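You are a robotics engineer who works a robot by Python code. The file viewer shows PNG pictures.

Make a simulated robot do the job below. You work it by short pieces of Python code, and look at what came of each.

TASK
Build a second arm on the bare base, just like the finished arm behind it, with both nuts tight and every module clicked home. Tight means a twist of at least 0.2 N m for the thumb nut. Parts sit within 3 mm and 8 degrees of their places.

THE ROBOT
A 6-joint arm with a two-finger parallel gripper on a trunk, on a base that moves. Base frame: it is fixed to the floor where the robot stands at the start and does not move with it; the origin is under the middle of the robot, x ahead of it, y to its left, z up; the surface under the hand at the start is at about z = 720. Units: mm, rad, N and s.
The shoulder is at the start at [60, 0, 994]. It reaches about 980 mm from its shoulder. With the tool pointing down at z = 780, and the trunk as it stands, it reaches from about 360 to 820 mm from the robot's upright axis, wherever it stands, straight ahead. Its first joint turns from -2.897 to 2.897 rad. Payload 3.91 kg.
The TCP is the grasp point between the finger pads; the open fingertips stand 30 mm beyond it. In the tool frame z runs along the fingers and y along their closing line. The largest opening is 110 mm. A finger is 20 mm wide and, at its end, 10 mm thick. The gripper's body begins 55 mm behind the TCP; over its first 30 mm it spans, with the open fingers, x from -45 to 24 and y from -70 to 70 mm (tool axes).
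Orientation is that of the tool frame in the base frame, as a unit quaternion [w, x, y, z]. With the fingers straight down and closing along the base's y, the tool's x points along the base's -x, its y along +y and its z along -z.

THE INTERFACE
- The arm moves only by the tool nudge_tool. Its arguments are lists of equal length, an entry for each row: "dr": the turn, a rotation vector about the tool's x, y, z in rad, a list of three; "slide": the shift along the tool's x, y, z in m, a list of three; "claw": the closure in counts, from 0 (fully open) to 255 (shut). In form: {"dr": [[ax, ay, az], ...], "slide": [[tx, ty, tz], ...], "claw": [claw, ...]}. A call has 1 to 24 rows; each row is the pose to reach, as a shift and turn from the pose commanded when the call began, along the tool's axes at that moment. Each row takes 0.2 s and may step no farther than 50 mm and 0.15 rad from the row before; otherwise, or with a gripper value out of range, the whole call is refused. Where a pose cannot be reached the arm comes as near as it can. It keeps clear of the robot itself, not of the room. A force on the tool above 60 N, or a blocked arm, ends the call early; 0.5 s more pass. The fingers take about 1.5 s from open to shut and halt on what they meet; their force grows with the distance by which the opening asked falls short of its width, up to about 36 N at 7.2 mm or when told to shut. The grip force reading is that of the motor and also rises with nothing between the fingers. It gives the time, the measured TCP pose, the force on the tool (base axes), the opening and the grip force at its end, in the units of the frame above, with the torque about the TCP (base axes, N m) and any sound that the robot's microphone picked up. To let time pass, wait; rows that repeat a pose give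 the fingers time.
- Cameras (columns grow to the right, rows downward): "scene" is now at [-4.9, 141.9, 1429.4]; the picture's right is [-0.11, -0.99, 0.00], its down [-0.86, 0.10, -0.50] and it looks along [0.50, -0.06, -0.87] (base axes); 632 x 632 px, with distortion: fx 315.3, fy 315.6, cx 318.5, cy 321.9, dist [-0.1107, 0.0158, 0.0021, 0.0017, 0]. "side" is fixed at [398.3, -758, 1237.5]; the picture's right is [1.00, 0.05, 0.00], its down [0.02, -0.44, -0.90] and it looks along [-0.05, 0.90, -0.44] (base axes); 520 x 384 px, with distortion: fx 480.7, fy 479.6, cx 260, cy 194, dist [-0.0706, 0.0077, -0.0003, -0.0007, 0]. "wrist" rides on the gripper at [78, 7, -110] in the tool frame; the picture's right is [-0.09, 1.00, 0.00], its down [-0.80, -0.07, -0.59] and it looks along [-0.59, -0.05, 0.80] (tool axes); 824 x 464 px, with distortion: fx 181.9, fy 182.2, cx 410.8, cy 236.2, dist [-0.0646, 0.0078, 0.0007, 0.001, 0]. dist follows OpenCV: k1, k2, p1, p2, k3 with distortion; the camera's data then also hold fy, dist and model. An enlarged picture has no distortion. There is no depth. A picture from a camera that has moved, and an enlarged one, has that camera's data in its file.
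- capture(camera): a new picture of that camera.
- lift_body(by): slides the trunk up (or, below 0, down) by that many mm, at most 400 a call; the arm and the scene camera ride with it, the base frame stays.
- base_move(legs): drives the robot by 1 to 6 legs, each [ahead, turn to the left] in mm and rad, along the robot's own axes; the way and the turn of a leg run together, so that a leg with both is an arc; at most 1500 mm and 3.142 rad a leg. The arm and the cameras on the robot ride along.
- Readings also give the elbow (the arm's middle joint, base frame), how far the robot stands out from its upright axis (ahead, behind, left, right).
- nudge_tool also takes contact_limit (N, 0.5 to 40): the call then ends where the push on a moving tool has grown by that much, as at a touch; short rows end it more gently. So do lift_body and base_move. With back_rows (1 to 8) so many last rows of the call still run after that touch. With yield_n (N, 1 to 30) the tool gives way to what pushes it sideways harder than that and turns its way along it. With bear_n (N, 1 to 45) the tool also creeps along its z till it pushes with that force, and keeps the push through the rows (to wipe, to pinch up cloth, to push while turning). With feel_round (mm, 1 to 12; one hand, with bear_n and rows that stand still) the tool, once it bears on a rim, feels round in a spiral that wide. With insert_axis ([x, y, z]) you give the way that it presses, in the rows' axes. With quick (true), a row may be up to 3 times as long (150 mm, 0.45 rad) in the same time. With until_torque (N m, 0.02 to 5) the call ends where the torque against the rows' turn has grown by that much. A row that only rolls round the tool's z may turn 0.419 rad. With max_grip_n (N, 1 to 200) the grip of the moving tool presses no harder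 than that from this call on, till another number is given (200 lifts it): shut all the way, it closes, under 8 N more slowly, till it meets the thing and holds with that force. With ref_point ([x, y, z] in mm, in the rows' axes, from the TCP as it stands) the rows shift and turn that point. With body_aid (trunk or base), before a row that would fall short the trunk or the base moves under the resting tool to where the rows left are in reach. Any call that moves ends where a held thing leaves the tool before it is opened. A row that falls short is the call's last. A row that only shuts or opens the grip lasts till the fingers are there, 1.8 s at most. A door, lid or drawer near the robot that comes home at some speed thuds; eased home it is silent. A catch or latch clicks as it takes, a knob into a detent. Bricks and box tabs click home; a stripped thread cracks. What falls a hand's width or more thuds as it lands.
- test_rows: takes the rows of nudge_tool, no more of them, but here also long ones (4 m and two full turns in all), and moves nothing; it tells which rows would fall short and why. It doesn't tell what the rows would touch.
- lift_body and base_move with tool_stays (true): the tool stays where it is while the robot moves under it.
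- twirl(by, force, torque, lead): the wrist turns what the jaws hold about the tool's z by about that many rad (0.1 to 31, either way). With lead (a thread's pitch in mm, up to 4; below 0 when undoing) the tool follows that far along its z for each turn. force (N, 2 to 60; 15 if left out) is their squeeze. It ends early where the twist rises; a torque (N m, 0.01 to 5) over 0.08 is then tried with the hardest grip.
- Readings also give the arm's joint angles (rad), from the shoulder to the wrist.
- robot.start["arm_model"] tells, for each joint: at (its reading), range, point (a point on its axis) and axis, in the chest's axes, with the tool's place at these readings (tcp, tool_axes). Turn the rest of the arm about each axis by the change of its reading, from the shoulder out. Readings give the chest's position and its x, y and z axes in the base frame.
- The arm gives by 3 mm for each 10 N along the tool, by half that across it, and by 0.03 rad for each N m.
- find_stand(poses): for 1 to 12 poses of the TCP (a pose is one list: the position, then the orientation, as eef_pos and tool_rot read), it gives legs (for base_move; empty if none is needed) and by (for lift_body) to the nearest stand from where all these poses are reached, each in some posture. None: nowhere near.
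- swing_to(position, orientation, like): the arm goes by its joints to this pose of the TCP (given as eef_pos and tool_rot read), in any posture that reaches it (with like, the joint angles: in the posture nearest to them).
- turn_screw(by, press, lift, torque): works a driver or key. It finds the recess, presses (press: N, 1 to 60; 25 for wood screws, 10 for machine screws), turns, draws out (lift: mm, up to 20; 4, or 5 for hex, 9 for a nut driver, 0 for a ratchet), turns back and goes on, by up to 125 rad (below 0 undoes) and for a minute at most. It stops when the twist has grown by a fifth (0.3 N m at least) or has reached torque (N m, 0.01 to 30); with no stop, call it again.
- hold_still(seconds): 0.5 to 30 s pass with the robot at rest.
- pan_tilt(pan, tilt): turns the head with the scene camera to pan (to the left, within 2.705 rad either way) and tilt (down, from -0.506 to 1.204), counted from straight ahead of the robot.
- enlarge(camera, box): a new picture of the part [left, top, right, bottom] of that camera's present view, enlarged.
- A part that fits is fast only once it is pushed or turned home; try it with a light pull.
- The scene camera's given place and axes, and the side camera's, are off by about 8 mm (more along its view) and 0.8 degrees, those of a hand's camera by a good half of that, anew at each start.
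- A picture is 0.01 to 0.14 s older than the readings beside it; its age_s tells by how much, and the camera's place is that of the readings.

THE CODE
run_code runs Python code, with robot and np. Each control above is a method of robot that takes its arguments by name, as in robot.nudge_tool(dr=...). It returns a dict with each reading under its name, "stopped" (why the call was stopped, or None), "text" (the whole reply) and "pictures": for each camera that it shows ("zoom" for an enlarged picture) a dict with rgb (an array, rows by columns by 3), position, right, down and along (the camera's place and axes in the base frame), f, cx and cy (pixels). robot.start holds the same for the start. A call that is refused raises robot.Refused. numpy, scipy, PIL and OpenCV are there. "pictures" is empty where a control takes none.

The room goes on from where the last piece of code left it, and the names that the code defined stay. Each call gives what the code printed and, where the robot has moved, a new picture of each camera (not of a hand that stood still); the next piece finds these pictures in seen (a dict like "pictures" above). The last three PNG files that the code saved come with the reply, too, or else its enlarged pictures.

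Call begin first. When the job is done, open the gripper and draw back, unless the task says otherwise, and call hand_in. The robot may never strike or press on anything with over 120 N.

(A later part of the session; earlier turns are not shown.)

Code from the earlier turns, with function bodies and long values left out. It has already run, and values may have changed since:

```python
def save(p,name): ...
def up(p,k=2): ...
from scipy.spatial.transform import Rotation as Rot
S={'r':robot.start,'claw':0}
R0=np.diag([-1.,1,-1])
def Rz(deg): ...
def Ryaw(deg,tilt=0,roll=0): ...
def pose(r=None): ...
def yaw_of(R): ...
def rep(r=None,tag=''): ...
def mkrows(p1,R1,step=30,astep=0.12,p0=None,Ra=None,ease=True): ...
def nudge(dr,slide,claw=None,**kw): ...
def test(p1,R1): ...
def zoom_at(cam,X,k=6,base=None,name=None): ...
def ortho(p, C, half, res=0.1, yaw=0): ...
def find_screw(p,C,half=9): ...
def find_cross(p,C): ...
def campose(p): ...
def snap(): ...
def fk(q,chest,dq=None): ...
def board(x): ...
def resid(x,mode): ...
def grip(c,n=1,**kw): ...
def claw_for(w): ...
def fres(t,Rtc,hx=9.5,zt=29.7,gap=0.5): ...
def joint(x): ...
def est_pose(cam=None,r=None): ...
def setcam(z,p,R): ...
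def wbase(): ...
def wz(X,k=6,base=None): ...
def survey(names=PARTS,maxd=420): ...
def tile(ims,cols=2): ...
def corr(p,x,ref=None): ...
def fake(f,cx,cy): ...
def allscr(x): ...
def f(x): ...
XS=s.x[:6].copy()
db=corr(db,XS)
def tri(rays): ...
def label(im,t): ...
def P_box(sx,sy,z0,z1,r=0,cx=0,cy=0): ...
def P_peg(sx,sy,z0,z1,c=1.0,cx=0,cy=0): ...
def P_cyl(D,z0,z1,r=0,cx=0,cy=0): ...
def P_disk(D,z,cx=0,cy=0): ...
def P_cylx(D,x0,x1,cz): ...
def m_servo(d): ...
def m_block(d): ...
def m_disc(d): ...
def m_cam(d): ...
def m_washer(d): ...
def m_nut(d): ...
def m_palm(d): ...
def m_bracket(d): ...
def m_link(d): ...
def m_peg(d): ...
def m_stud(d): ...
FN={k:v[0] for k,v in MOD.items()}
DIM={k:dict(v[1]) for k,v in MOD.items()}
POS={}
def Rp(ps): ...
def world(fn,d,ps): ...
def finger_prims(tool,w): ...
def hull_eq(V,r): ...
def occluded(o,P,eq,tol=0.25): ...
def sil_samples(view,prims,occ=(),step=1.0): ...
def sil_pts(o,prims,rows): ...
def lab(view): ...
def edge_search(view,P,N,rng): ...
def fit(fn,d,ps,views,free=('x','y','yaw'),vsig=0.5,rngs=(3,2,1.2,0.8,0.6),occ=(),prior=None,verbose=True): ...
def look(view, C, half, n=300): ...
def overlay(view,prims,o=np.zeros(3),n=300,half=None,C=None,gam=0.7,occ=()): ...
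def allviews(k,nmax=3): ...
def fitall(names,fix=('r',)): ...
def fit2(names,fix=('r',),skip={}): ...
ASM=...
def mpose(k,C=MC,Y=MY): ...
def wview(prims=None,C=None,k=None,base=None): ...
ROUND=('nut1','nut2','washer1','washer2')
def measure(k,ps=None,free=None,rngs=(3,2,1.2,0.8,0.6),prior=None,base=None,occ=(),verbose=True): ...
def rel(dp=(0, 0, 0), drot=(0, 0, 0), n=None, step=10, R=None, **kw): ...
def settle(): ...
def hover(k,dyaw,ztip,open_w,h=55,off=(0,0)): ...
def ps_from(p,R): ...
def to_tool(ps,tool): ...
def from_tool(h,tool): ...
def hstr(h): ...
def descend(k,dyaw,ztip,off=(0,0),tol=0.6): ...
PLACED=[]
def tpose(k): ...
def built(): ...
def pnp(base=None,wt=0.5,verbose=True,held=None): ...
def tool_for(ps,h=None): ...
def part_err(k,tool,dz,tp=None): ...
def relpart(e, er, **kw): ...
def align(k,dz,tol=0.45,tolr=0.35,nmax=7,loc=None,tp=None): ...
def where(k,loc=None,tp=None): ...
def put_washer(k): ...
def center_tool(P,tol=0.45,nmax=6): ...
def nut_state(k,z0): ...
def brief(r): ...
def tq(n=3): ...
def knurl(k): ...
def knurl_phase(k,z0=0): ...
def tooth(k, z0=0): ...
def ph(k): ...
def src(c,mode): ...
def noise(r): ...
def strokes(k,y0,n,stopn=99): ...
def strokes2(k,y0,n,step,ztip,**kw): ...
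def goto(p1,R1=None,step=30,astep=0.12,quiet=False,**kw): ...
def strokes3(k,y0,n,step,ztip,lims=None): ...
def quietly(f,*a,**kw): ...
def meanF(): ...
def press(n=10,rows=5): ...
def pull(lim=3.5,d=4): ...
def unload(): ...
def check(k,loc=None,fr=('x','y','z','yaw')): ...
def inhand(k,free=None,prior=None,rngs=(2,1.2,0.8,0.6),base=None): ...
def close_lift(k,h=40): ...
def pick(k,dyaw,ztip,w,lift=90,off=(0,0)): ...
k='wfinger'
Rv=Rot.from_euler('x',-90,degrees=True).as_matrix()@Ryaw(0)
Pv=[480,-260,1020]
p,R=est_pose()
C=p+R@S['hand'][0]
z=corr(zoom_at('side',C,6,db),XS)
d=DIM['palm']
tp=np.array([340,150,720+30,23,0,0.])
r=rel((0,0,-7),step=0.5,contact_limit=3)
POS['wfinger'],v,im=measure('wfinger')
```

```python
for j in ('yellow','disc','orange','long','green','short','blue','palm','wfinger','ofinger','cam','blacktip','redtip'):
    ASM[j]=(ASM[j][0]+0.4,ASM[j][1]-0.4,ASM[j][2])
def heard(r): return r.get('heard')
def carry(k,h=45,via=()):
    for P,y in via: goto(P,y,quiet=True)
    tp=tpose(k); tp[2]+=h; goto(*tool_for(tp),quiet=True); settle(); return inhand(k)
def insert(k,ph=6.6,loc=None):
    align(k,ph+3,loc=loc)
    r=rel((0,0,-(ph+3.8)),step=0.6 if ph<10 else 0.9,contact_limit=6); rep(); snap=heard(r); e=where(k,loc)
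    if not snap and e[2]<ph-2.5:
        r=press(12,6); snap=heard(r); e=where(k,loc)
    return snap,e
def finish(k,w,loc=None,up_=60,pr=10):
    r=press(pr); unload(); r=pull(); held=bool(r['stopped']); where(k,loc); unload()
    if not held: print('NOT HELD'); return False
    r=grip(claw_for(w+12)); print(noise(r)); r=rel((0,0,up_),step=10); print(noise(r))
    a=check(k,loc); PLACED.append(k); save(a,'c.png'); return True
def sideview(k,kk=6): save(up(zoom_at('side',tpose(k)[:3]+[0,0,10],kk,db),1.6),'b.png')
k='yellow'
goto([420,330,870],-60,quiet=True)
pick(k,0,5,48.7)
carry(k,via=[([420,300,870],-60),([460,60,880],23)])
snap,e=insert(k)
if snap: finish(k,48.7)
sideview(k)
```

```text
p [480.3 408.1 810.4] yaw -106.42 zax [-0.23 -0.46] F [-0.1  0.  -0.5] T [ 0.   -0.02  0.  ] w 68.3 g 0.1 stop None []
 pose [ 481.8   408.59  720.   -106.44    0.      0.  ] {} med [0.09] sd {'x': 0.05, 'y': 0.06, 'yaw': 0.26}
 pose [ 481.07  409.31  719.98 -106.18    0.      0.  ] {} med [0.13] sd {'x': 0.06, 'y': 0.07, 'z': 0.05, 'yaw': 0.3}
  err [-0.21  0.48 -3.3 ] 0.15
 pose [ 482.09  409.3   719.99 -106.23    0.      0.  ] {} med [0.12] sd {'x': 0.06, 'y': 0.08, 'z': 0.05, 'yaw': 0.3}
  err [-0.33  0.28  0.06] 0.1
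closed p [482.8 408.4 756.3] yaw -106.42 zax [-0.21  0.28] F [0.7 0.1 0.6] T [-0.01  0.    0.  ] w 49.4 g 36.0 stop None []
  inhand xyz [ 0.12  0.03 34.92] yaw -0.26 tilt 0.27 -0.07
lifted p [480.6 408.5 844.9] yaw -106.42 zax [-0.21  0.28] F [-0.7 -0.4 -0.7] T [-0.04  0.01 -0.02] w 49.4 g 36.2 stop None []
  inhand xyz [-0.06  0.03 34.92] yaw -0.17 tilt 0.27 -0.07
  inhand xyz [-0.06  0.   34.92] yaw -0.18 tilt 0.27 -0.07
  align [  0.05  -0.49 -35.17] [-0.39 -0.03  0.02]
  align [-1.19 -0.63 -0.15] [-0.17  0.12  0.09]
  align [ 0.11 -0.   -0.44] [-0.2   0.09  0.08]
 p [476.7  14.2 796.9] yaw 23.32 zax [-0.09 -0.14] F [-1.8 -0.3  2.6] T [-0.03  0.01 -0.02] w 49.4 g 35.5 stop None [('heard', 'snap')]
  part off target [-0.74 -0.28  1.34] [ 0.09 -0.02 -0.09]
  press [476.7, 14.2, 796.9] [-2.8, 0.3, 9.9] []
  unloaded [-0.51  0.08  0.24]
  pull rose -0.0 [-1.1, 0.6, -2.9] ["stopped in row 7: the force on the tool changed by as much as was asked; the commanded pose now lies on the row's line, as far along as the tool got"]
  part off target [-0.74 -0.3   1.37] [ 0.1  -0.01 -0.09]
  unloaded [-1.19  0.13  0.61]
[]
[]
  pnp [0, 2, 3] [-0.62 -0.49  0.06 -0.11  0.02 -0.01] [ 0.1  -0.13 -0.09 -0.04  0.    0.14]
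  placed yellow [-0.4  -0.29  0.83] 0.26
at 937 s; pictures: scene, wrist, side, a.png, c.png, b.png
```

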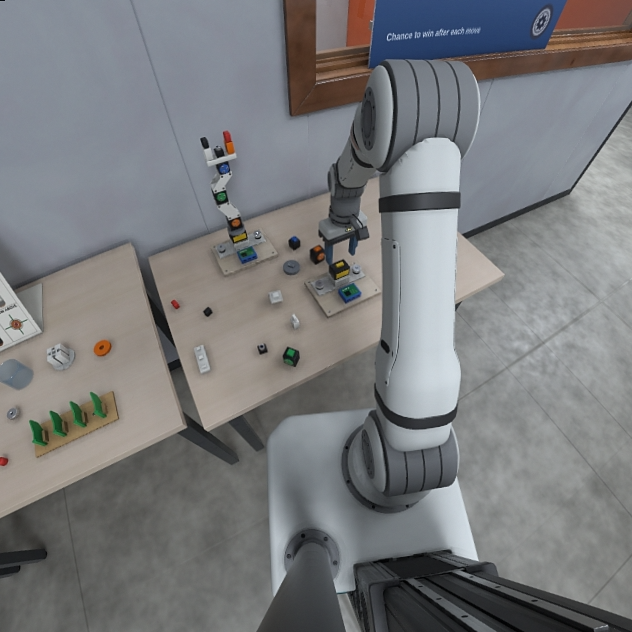

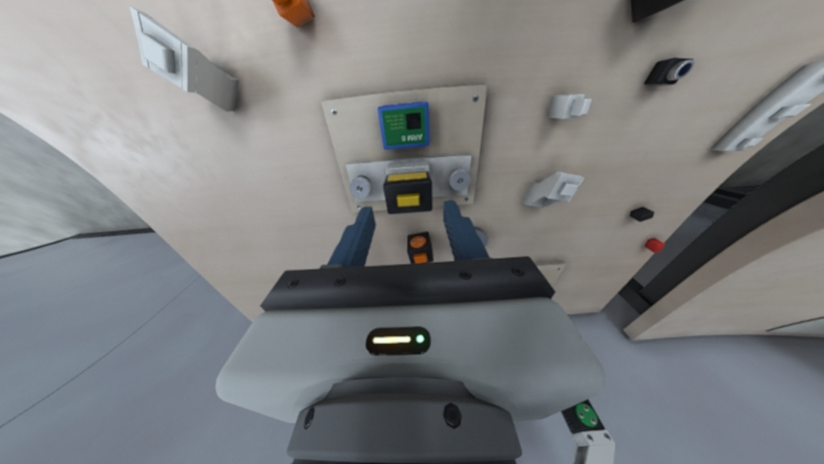

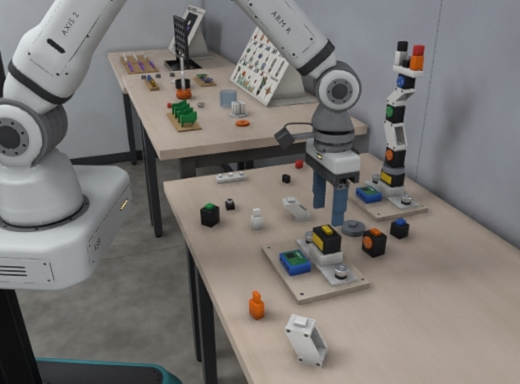

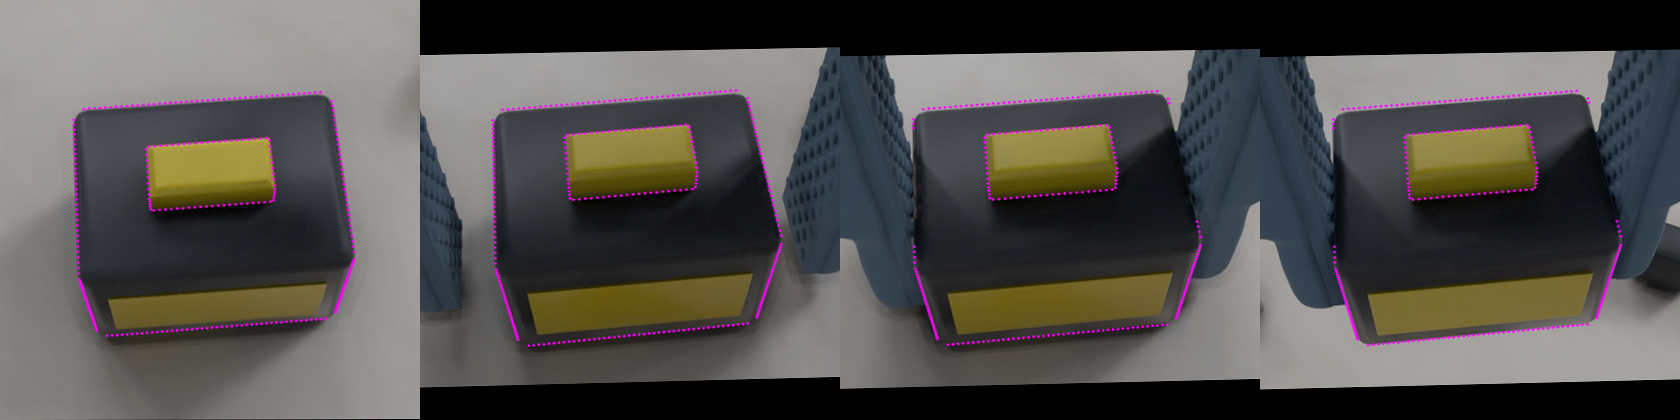

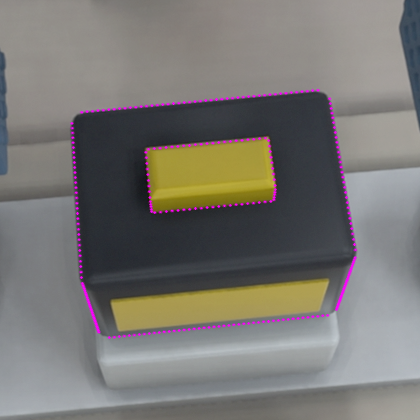

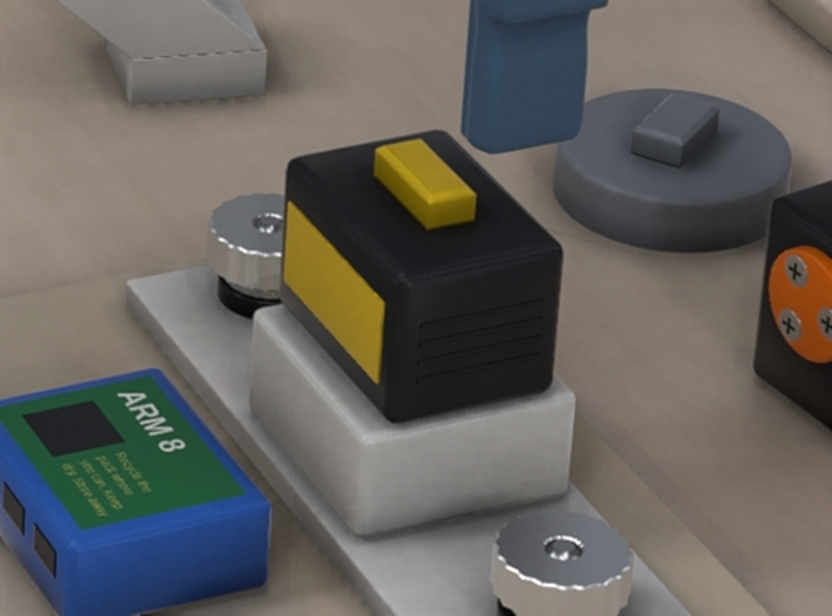

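```python
def shift_chain(names,dx,dy):
    for j in names: ASM[j]=(ASM[j][0]+dx,ASM[j][1]+dy,ASM[j][2])
CH=['yellow','disc','orange','long','green','short','blue','palm','wfinger','ofinger','cam','blacktip','redtip']
shift_chain(CH,-0.3,-0.25)
DIM['yellow']['H']=33.2; ASM['yellow']=(ASM['yellow'][0],ASM['yellow'][1],29.9); DIM['disc']['H']=13.6; DIM['disc']['ph']=6.9
k='disc'
p,R=est_pose(); goto([p[0],p[1],880],quiet=True); goto([540,140,870],-31.6,quiet=True)
pick(k,0,2.5,52,lift=110)
carry(k,via=[([490,40,890],23)])
snap,e=insert(k)
if snap: finish(k,52)
sideview(k)
```

```text
p [546.9 148.4 808.1] yaw -31.47 zax [-0.05  0.25] F [-0.3  0.1 -0.2] T [ 0.   -0.01 -0.01] w 72.6 g 0.0 stop None []
 pose [545.95 149.82 720.   -35.67   0.     0.  ] {} med [0.14] sd {'x': 0.07, 'y': 0.07, 'yaw': 0.82}
 pose [546.32 149.34 719.99 -34.05   0.     0.  ] {} med [0.15] sd {'x': 0.08, 'y': 0.08, 'z': 0.05, 'yaw': 0.71}
  err [-0.87 -0.02 -3.41] 1.57
 pose [545.55 150.5  719.98 -32.11   0.     0.  ] {} med [0.39] sd {'x': 0.12, 'y': 0.11, 'z': 0.05, 'yaw': 1.16}
  err [ 0.36 -0.38  0.45] 1.91
 pose [545.81 150.77 719.99 -27.46   0.     0.  ] {} med [0.17] sd {'x': 0.08, 'y': 0.08, 'z': 0.05, 'yaw': 0.74}
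  err [ 0.19 -0.26 -0.38] 4.83
closed p [545.5 149.7 753.3] yaw -32.27 zax [-0.05  0.25] F [0.  0.4 0.3] T [ 0.02 -0.02  0.02] w 50.9 g 36.2 stop None []
  inhand xyz [-0.2   0.06 32.26] yaw 3.72 tilt -0.19 -0.16
lifted p [544.4 149.7 861.8] yaw -32.27 zax [-0.05  0.25] F [ 0.6 -0.3 -0.7] T [0.02 0.01 0.  ] w 50.9 g 35.7 stop None []
  inhand xyz [-0.21  0.08 32.26] yaw 3.60 tilt -0.19 -0.16
  inhand xyz [-0.21  0.08 32.26] yaw 3.33 tilt -0.19 -0.16
  align [  0.49   0.75 -35.9 ] [0.18 0.14 0.31]
  align [0.64 0.18 0.1 ] [0.23 0.15 0.3 ]
  align [0.6  0.16 0.65] [-0.06 -0.39  0.3 ]
  align [ 0.01 -0.72 -0.29] [ 0.21  0.04 -0.05]
  align [-0.04 -0.61 -0.31] [ 0.2   0.12 -0.21]
  align [0.36 0.34 0.1 ] [ 0.18  0.13 -0.2 ]
  align [ 0.39  0.11 -0.62] [ 0.   -0.34  0.29]
 p [475.2  14.3 834.3] yaw 19.92 zax [-0.49  0.15] F [-1.5 -0.4  0.2] T [-0.03  0.03  0.14] w 50.9 g 36.1 stop stopped in row 11: the force on the tool changed by as much as was asked; the commanded pose now lies on the row's line, as far along as the tool got []
  part off target [-1.    0.17  6.8 ] [ 0.05  0.35 -0.04]
at 961 s; pictures: scene, wrist, side, a.png, b.png
```

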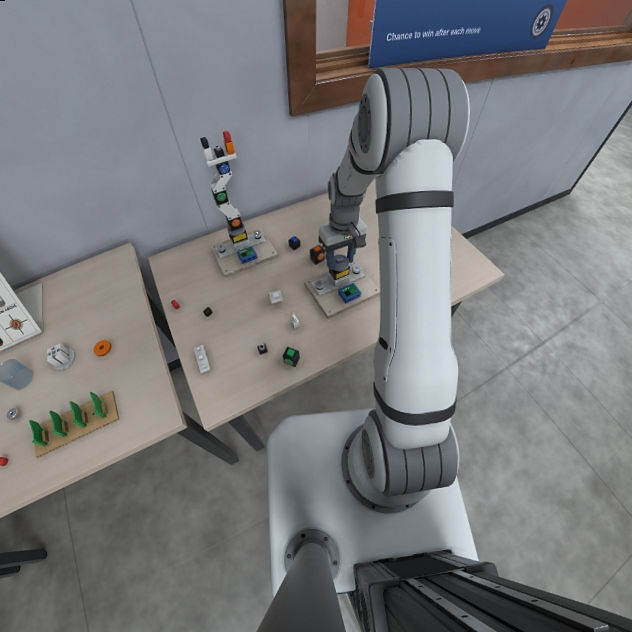

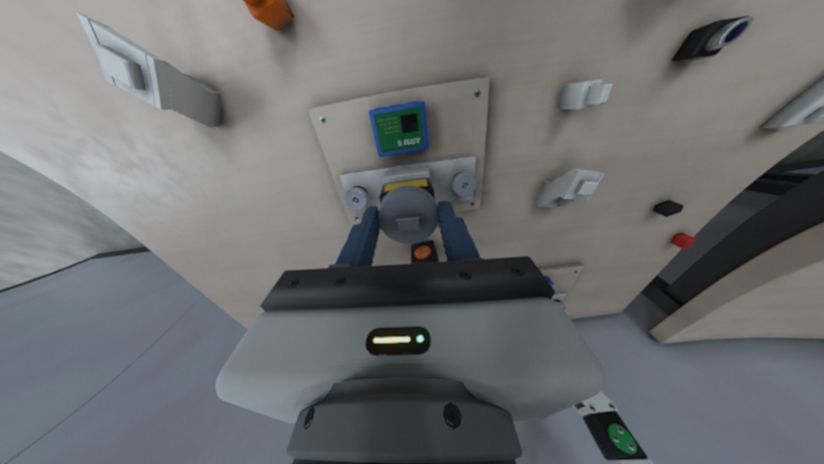

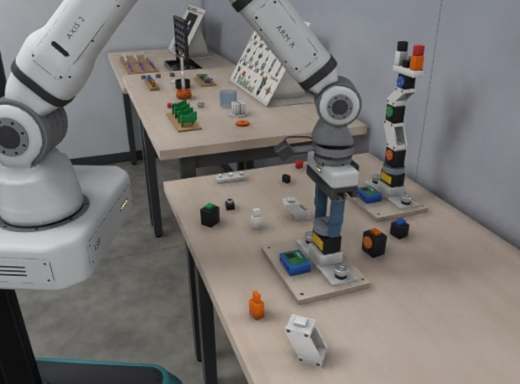

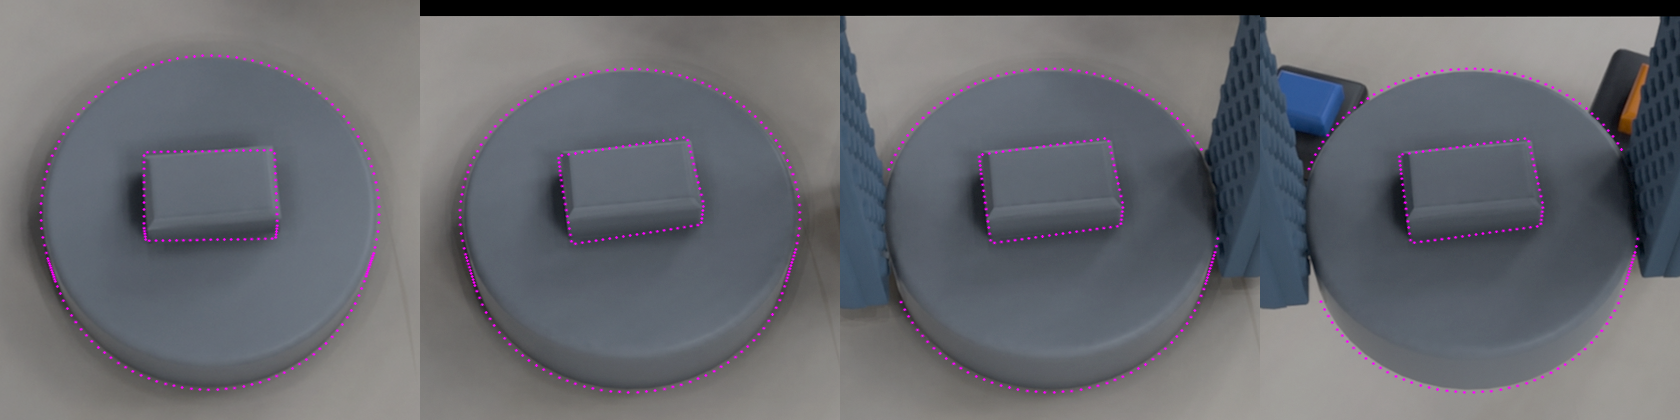

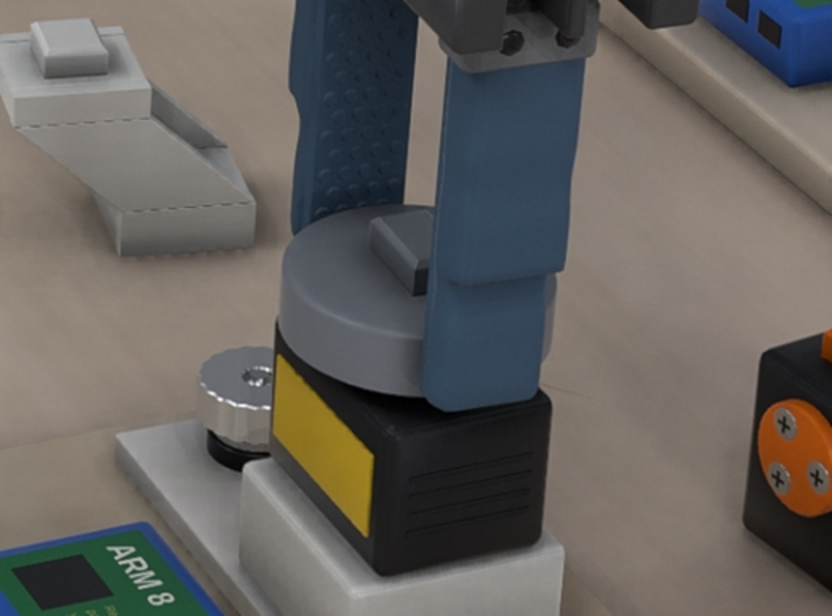

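```python
rel((0,0,5),step=2); settle()
b=wbase(); p,R=b['tool']; v=wview(world(FN[k],DIM[k],from_tool(S['hand'],b['tool'])),base=b); vh=v
def gridimg(im,res,stepmm=5):
    im=im.copy(); h,w=im.shape[:2]
    for s in np.arange(-100,100,stepmm):
        x=int(round((w-1)/2+s/res)); y=int(round((h-1)/2+s/res)); c=(255,0,255) if s==0 else (255,255,0)
        if 0<=x<w: im[::4,x]=c
        if 0<=y<h: im[y,::4]=c
    return im
def stretch(im):
    lo,hi=np.percentile(im,(1,99)); return np.clip((im-lo)/(hi-lo)*255,0,255).astype(np.uint8)
C=p+R@[0,0,S['hand'][0][2]-20.3]
im,X=ortho(v,C,16,0.04,yaw_of(R)); im2,_=ortho(v,p+R@[0,0,S['hand'][0][2]-13.3],32,0.08,yaw_of(R))
save(tile([gridimg(stretch(im),0.04),gridimg(stretch(im2),0.08)]),'a.png')
```

```text
at 963 s; pictures: scene, wrist, side, a.png
```

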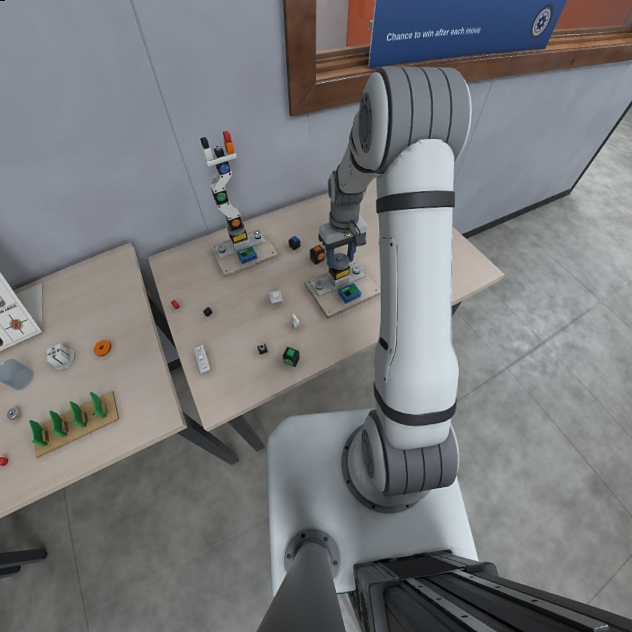

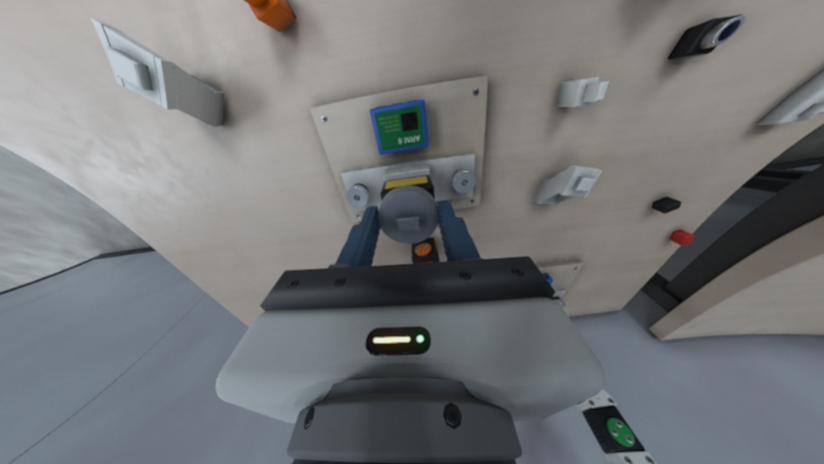

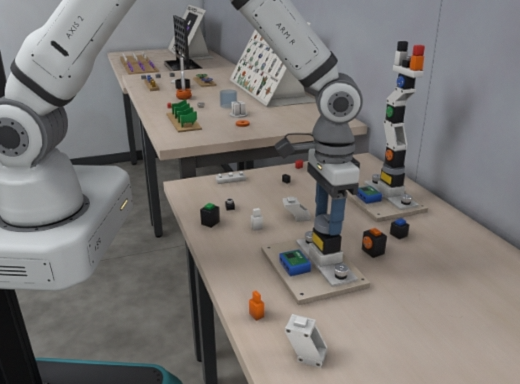

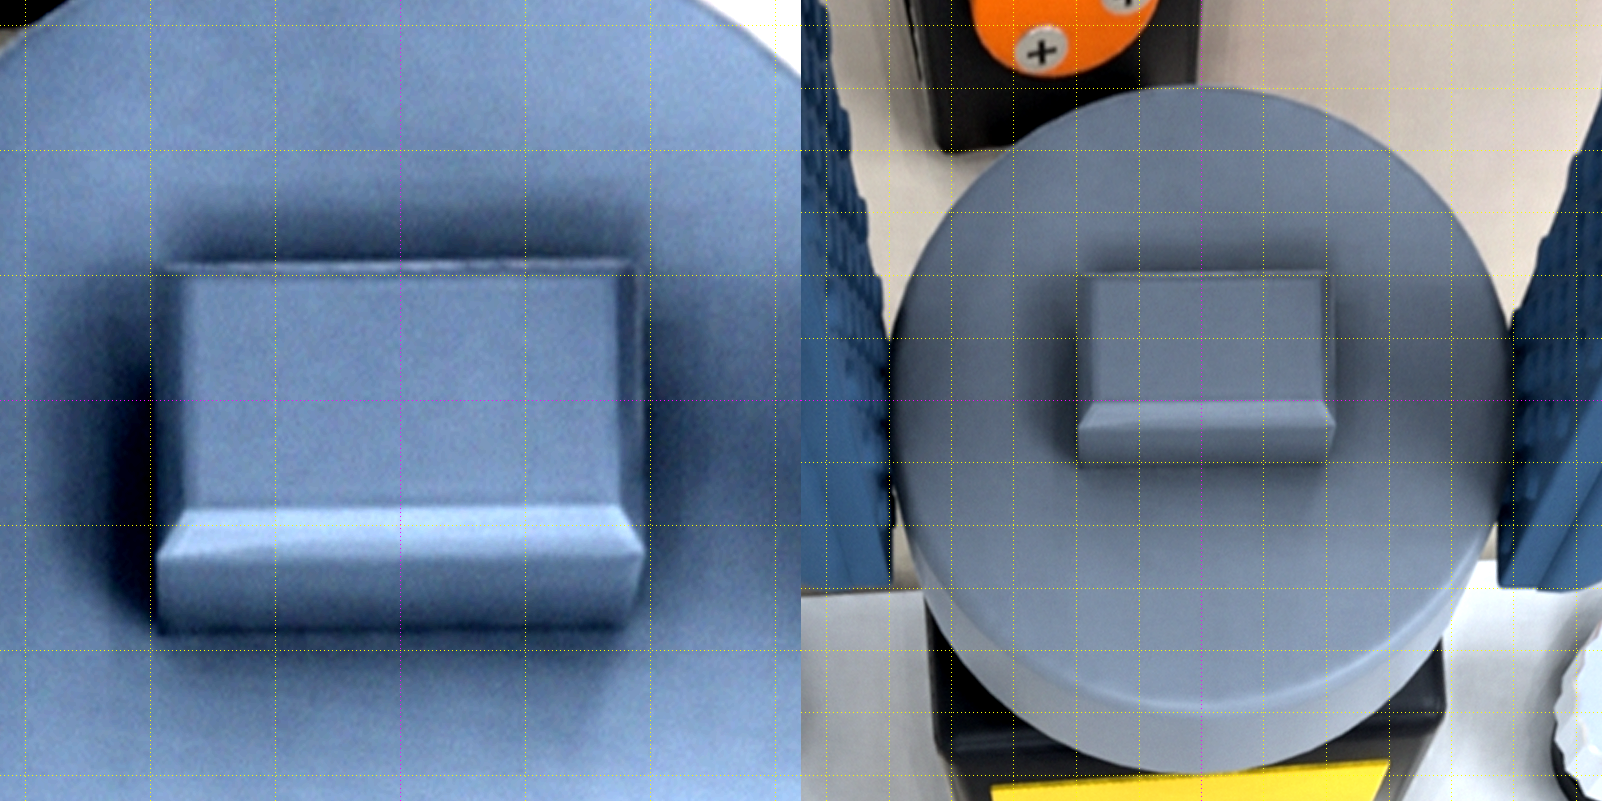

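```python
def set_hand(x,y,z,yaw): S['hand']=(np.array([x,y,z],float),R0@Rz(yaw))
set_hand(-0.4,0,32.3,0.65); print(hstr(S['hand']))
snap,e=insert(k)
if snap: finish(k,52)
sideview(k)
```

```text
inhand xyz [-0.4  0.  32.3] yaw 0.65 tilt 0.00 0.00
  align [-0.31  0.54 -1.99] [-0.22 -0.48  2.99]
  align [ 0.01 -0.14 -0.7 ] [-0.21  0.11 -0.08]
 p [475.6  13.8 828.9] yaw 22.60 zax [-0.16  0.2 ] F [-2.8 -0.7  4.2] T [-0.06  0.08  0.02] w 50.9 g 36.2 stop None [('heard', 'snap')]
  part off target [-0.74  0.01  1.39] [0.26 0.1  0.05]
  press [475.6, 13.8, 828.9] [-4.0, 0.1, 9.2] []
  unloaded [-0.56 -0.02  0.2 ]
  pull rose 0.0 [-0.8, 1.1, 0.9] ["stopped in row 9: the force on the tool changed by as much as was asked; the commanded pose now lies on the row's line, as far along as the tool got"]
  part off target [-0.78 -0.03  1.45] [ 0.25 -0.03  0.05]
  unloaded [-0.97  0.04  0.22]
[]
[]
  pnp [0, 1, 2, 3] [ 0.29 -0.26 -0.64 -0.13 -0.03 -0.05] [-0.23 -0.    0.34  0.25 -0.08 -0.26 -0.02  0.04]
  placed disc [ 0.18  0.11 -0.43] -0.75
at 975 s; pictures: scene, wrist, side, c.png, b.png
```

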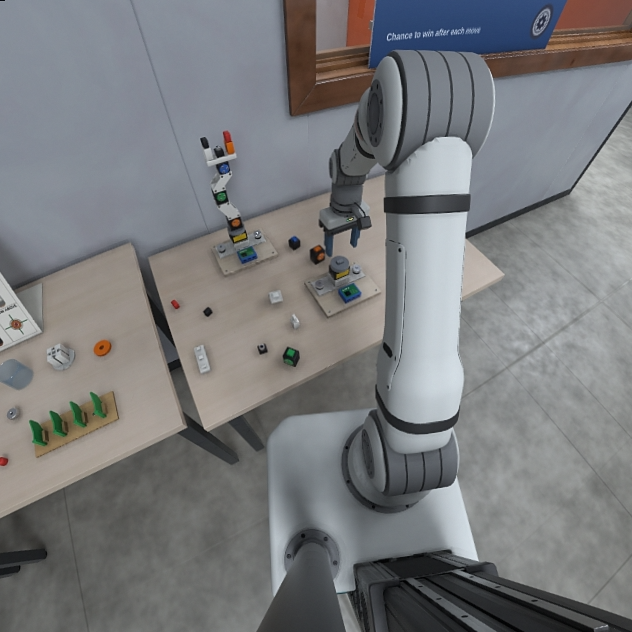

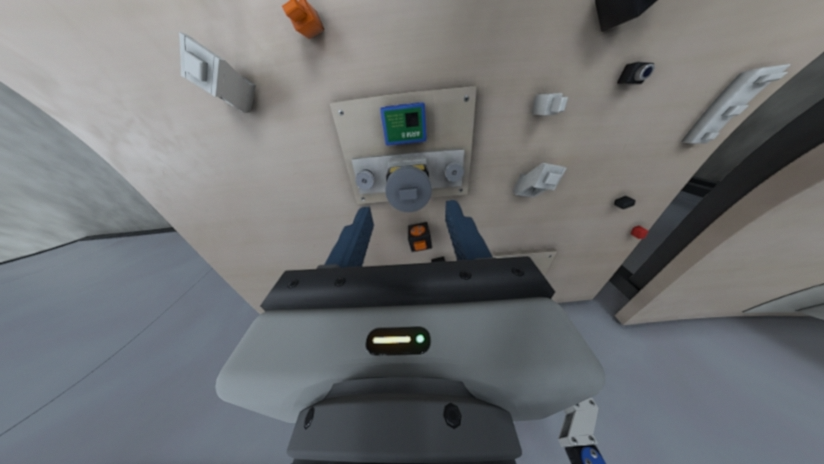

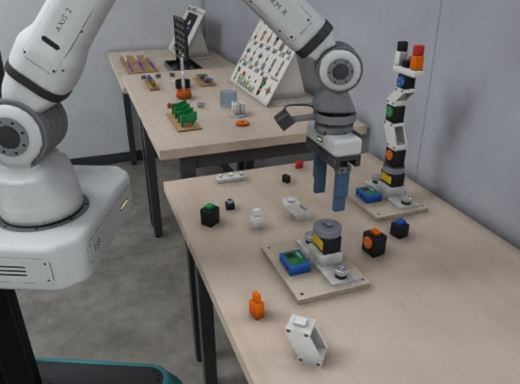

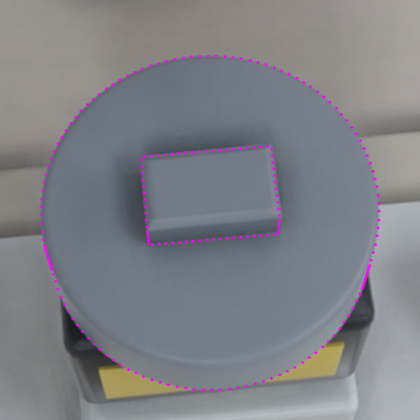

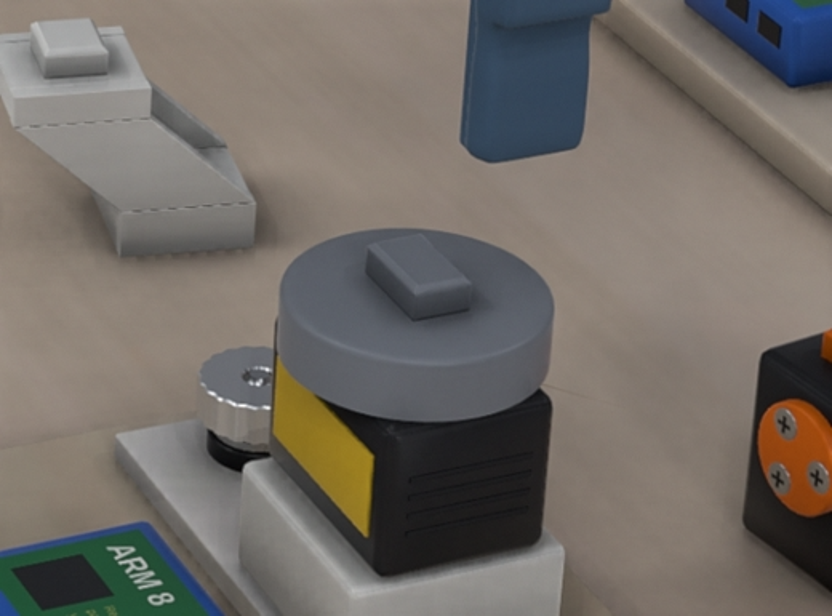

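```python
k='orange'; DIM[k]['H']=43.4; DIM[k]['ph']=6.9
p,R=est_pose(); goto([p[0],p[1],900],quiet=True); goto([576,65,890],30.6,quiet=True)
pick(k,0,10,37,lift=140)
carry(k,via=[([480,20,915],23)])
snap,e=insert(k)
if snap: finish(k,37)
sideview(k)
```

```text
p [576.5  65.9 813.5] yaw 30.85 zax [0. 0.] F [ 0.9 -0.2  0. ] T [0.03 0.03 0.02] w 56.9 g 0.0 stop None []
 pose [575.72  65.66 720.    31.06   0.     0.  ] {} med [0.12] sd {'x': 0.06, 'y': 0.05, 'yaw': 0.28}
 pose [575.82  65.67 720.    31.14   0.     0.  ] {} med [0.11] sd {'x': 0.06, 'y': 0.06, 'z': 0.05, 'yaw': 0.28}
  err [-0.08  0.29 -2.38] -0.24
 pose [576.83  65.71 720.01  30.98   0.     0.  ] {} med [0.08] sd {'x': 0.07, 'y': 0.05, 'z': 0.05, 'yaw': 0.29}
  err [ 1.06 -0.29 -0.94] 0.15
 pose [576.67  65.91 720.    31.07   0.     0.  ] {} med [0.1] sd {'x': 0.07, 'y': 0.06, 'z': 0.05, 'yaw': 0.28}
  err [-0.54 -0.22 -0.2 ] 0.21
closed p [577.6  65.7 759.2] yaw 31.21 zax [0. 0.] F [ 0.5 -0.5  0.2] T [ 0.01 -0.02  0.02] w 37.3 g 35.9 stop None []
  inhand xyz [ 0.78 -0.14 39.4 ] yaw -0.37 tilt 0.01 0.02
lifted p [576.6  66.5 898.3] yaw 31.21 zax [0. 0.] F [-0.7 -0.4 -0.6] T [ 0.02 -0.02  0.  ] w 37.3 g 35.4 stop None []
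  inhand xyz [ 0.74 -0.15 39.4 ] yaw -0.38 tilt 0.01 0.02
  inhand xyz [ 0.73 -0.15 39.4 ] yaw -0.49 tilt 0.01 0.02
  align [ -0.19  -0.11 -35.27] [ 0.42 -0.17  0.11]
  align [-0.28  0.05  0.67] [-0.03 -0.02  0.11]
 p [477.2  13.7 848.9] yaw 23.43 zax [-0.02  0.11] F [-0.4  1.   0.4] T [0.01 0.02 0.01] w 37.3 g 35.9 stop None []
  part off target [ 0.14 -0.24  0.14] [-0.07 -0.02 -0.12]
  press [476.9, 13.8, 848.9] [-3.8, -0.1, 13.5] ['heard: snap']
  part off target [-0.09 -0.13  0.2 ] [-0.05  0.01 -0.12]
  press [476.8, 13.8, 848.9] [-0.9, -0.5, 8.8] []
  unloaded [-0.44  0.31  0.31]
  pull rose -0.0 [-1.5, -0.8, -2.4] ["stopped in row 10: the force on the tool changed by as much as was asked; the commanded pose now lies on the row's line, as far along as the tool got"]
  part off target [-0.12 -0.1   0.21] [-0.05  0.04 -0.13]
  unloaded [-0.95  0.41  0.19]
[]
[]
  pnp [0, 1, 2, 3] [ 0.22  0.68  0.11 -0.12 -0.03 -0.01] [ 0.08 -0.19  0.03  0.1  -0.09 -0.12 -0.01  0.19]
  placed orange [-0.66  0.21  1.47] 0.25
at 1008 s; pictures: scene, wrist, side, a.png, c.png, b.png
```

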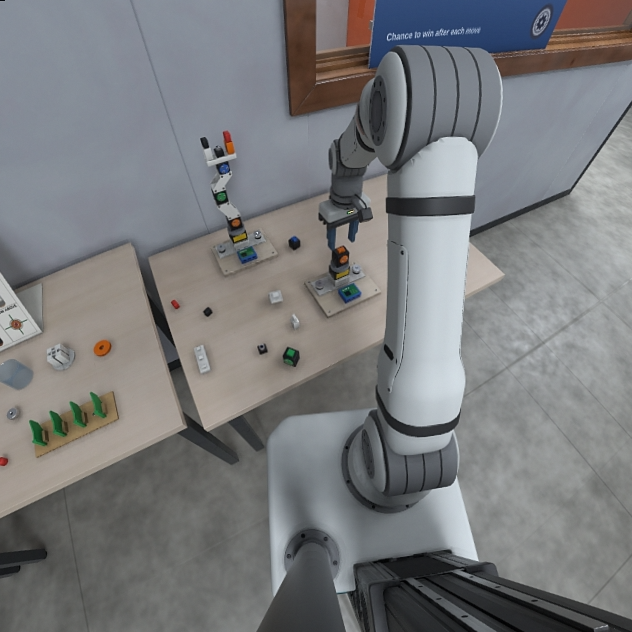

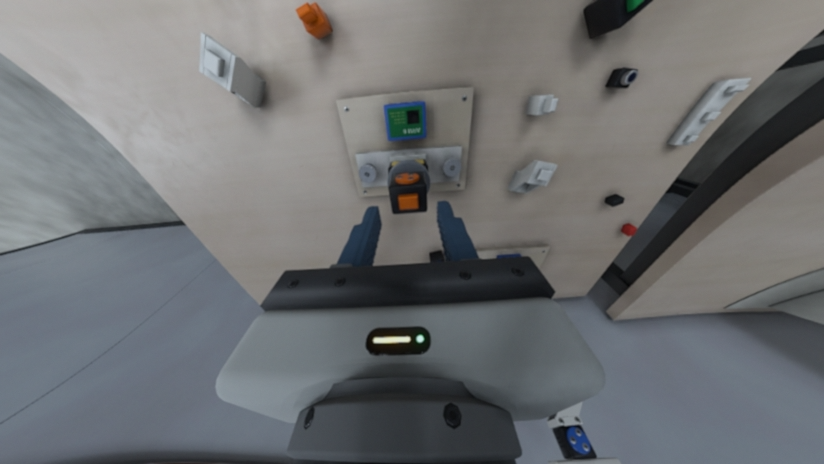

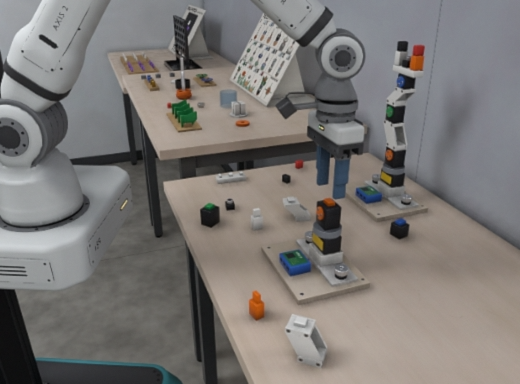

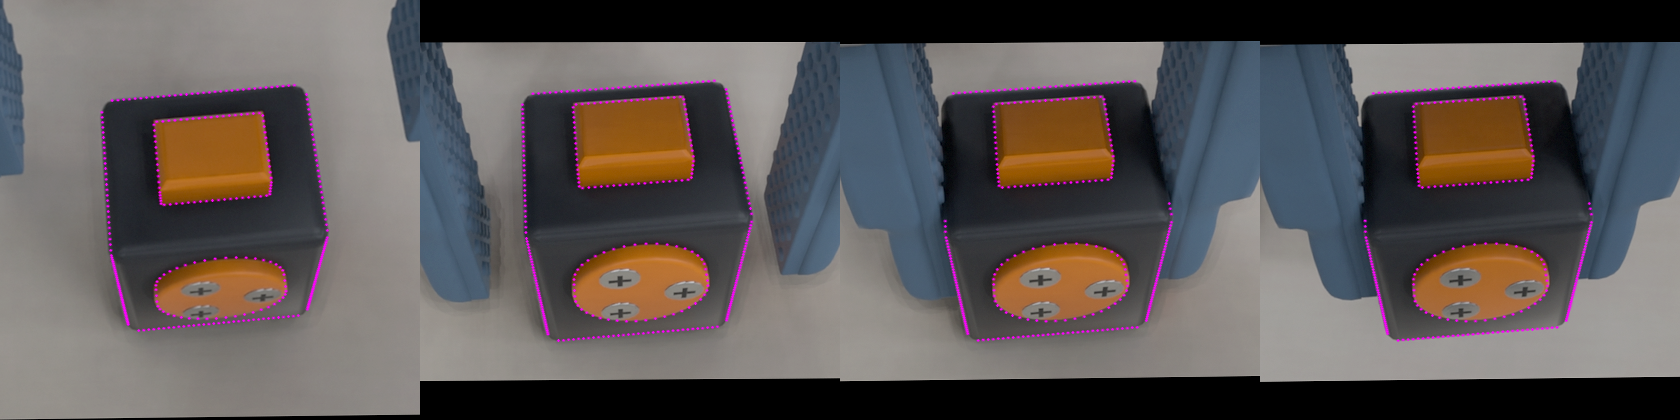

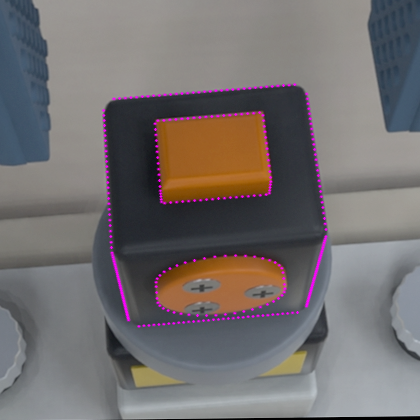

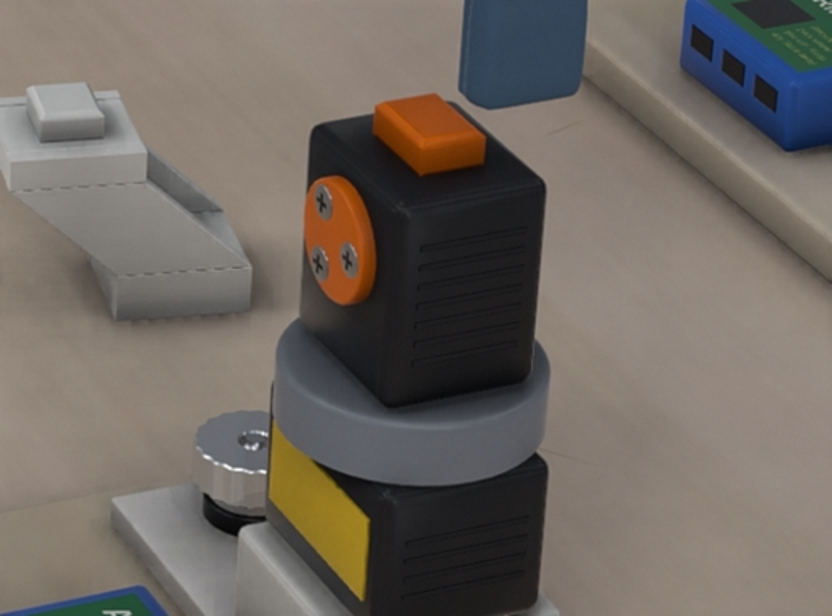

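```python
k='long'; DIM[k]['H']=57.6; DIM[k]['ph']=6.9
p,R=est_pose(); goto([p[0],p[1],930],quiet=True); goto([445,-215,900],-18,quiet=True)
a=hover(k,-90,6,54,h=75)
im=descend(k,-90,6,tol=0.7); assert im is not None
save(tile([a,im]+close_lift(k,185),4),'a.png')
assert 29<S['r']['width']<34
carry(k,via=[([470,-60,945],-67)])
align(k,9.6)
sideview(k)
```

```text
p [ 443.4 -222.4  833.1] yaw -18.53 zax [-0.11  0.02] F [-0.6 -0.4  0. ] T [-0.03 -0.01  0.01] w 54.3 g 0.0 stop None []
 pose [ 442.2  -223.98  720.     71.81    0.      0.  ] {} med [0.09] sd {'x': 0.07, 'y': 0.09, 'yaw': 0.21}
 pose [ 442.56 -223.44  719.99   71.65    0.      0.  ] {} med [0.12] sd {'x': 0.08, 'y': 0.1, 'z': 0.05, 'yaw': 0.24}
  err [ 0.1   0.51 -3.48] -0.13
 pose [ 442.54 -223.25  719.99   71.67    0.      0.  ] {} med [0.11] sd {'x': 0.07, 'y': 0.1, 'z': 0.05, 'yaw': 0.23}
  err [-0.64 -0.63 -0.23] -0.12
closed p [ 443.5 -222.3  756.6] yaw -18.19 zax [0.13 0.1 ] F [0.6 0.4 1. ] T [0.   0.03 0.01] w 31.3 g 35.7 stop None []
  inhand xyz [ 0.65 -0.25 35.86] yaw 90.06 tilt 0.11 0.11
lifted p [ 443.6 -223.9  941.6] yaw -18.19 zax [0.15 0.21] F [ 0.6 -0.8 -0.4] T [ 0.02 -0.01 -0.02] w 31.3 g 36.4 stop None []
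  inhand xyz [ 0.72 -0.18 35.86] yaw 90.26 tilt 0.11 0.11
  inhand xyz [ 0.71 -0.18 35.86] yaw 90.30 tilt 0.11 0.11
  align [ -0.15   0.3  -35.23] [ 0.12 -0.21  0.1 ]
  align [-0.83 -0.15 -1.04] [ 0.14 -0.22  0.09]
  align [ 0.03 -0.3  -0.23] [ 0.15 -0.17  0.1 ]
at 1029 s; pictures: scene, wrist, side, a.png, b.png
```

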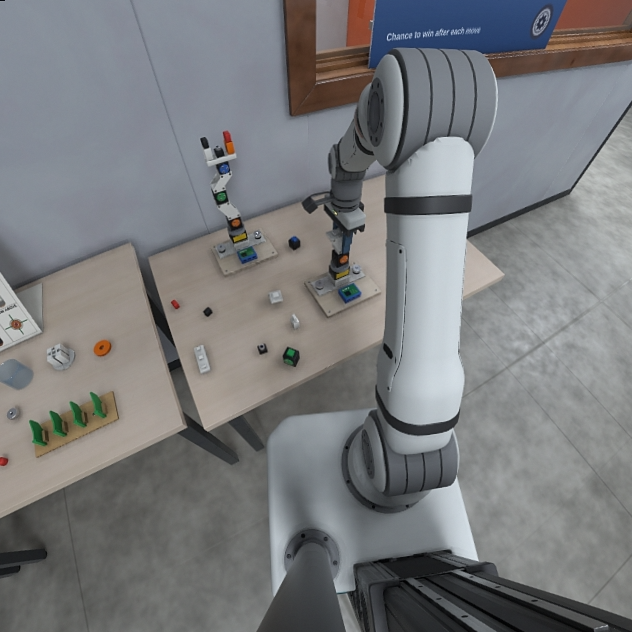

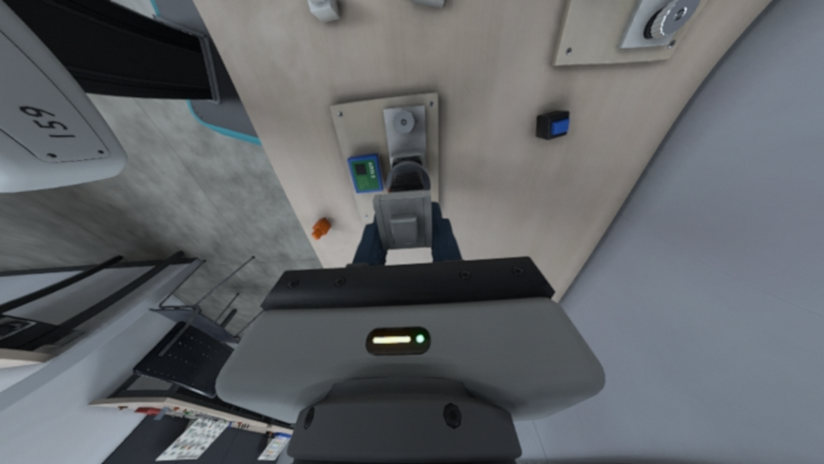

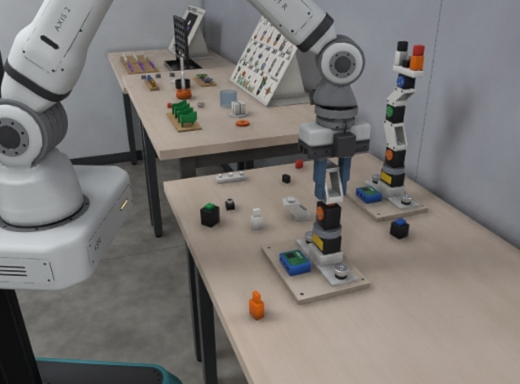

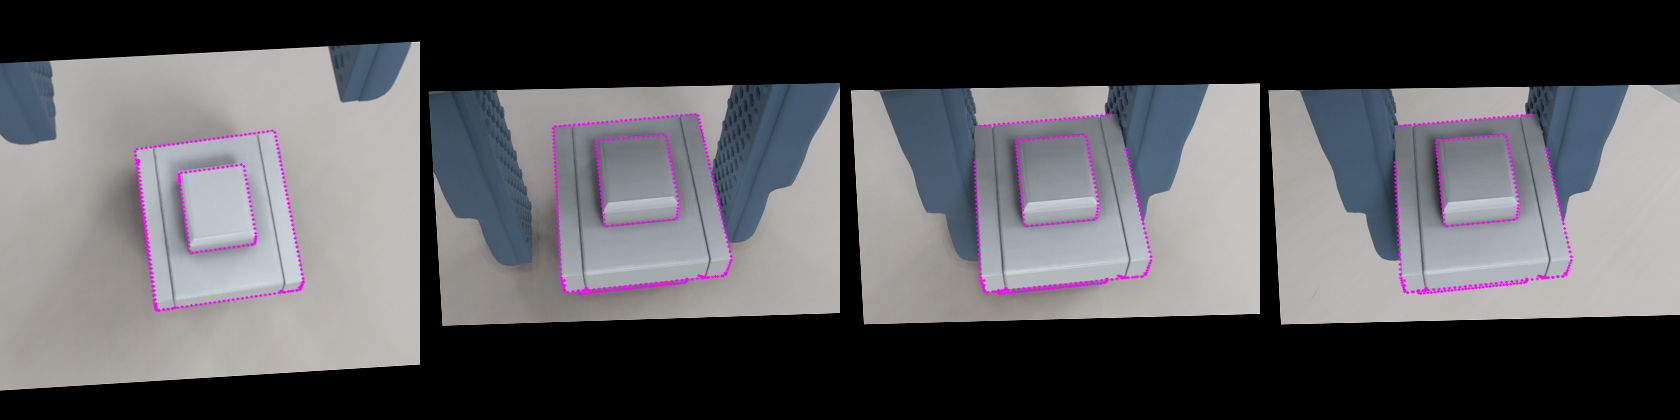

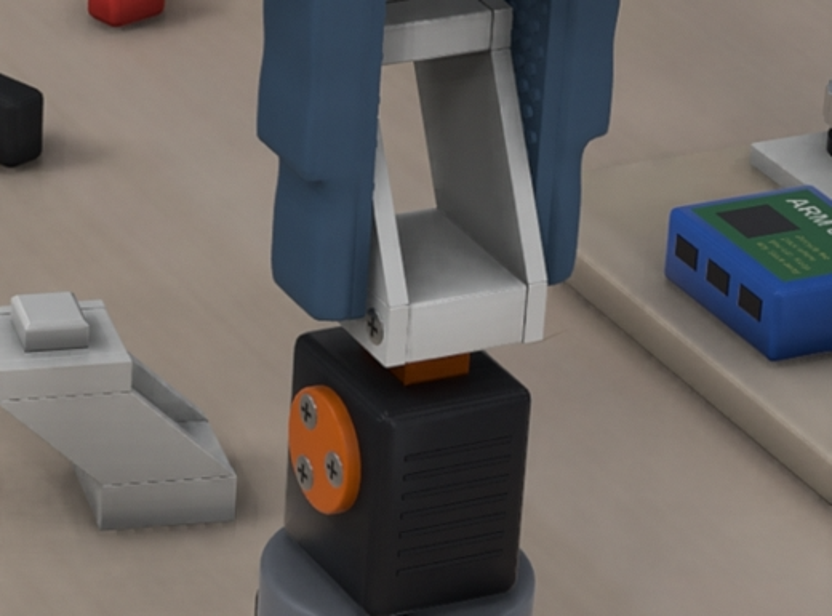

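```python
snap,e=insert(k)
if snap: finish(k,32,up_=75)
sideview(k,5)
```

```text
align [ 0.03 -0.29 -0.24] [ 0.15 -0.17  0.11]
 p [477.6  13.  889.5] yaw -67.16 zax [-0.13 -0.19] F [-0.5  0.6  0.1] T [0.08 0.03 0.03] w 31.3 g 35.4 stop None [('heard', 'snap')]
  part off target [-0.1   0.64  0.53] [-0.04  0.23 -0.07]
  press [477.5, 13.0, 889.5] [-0.3, 0.3, 9.8] []
  unloaded [-0.51 -0.35  0.4 ]
  pull rose 0.0 [-0.3, 0.2, 0.4] ["stopped in row 10: the force on the tool changed by as much as was asked; the commanded pose now lies on the row's line, as far along as the tool got"]
  part off target [-0.2   0.73  0.35] [-0.12  0.22 -0.08]
  unloaded [-0.37 -0.04 -0.13]
[]
[]
  pnp [0, 3] [-0.57  0.15  0.08  0.    0.01  0.  ] [-0. -0. -0. -0.]
  placed long [-0.21  0.74  1.83] 0.17
at 1042 s; pictures: scene, wrist, side, c.png, b.png
```

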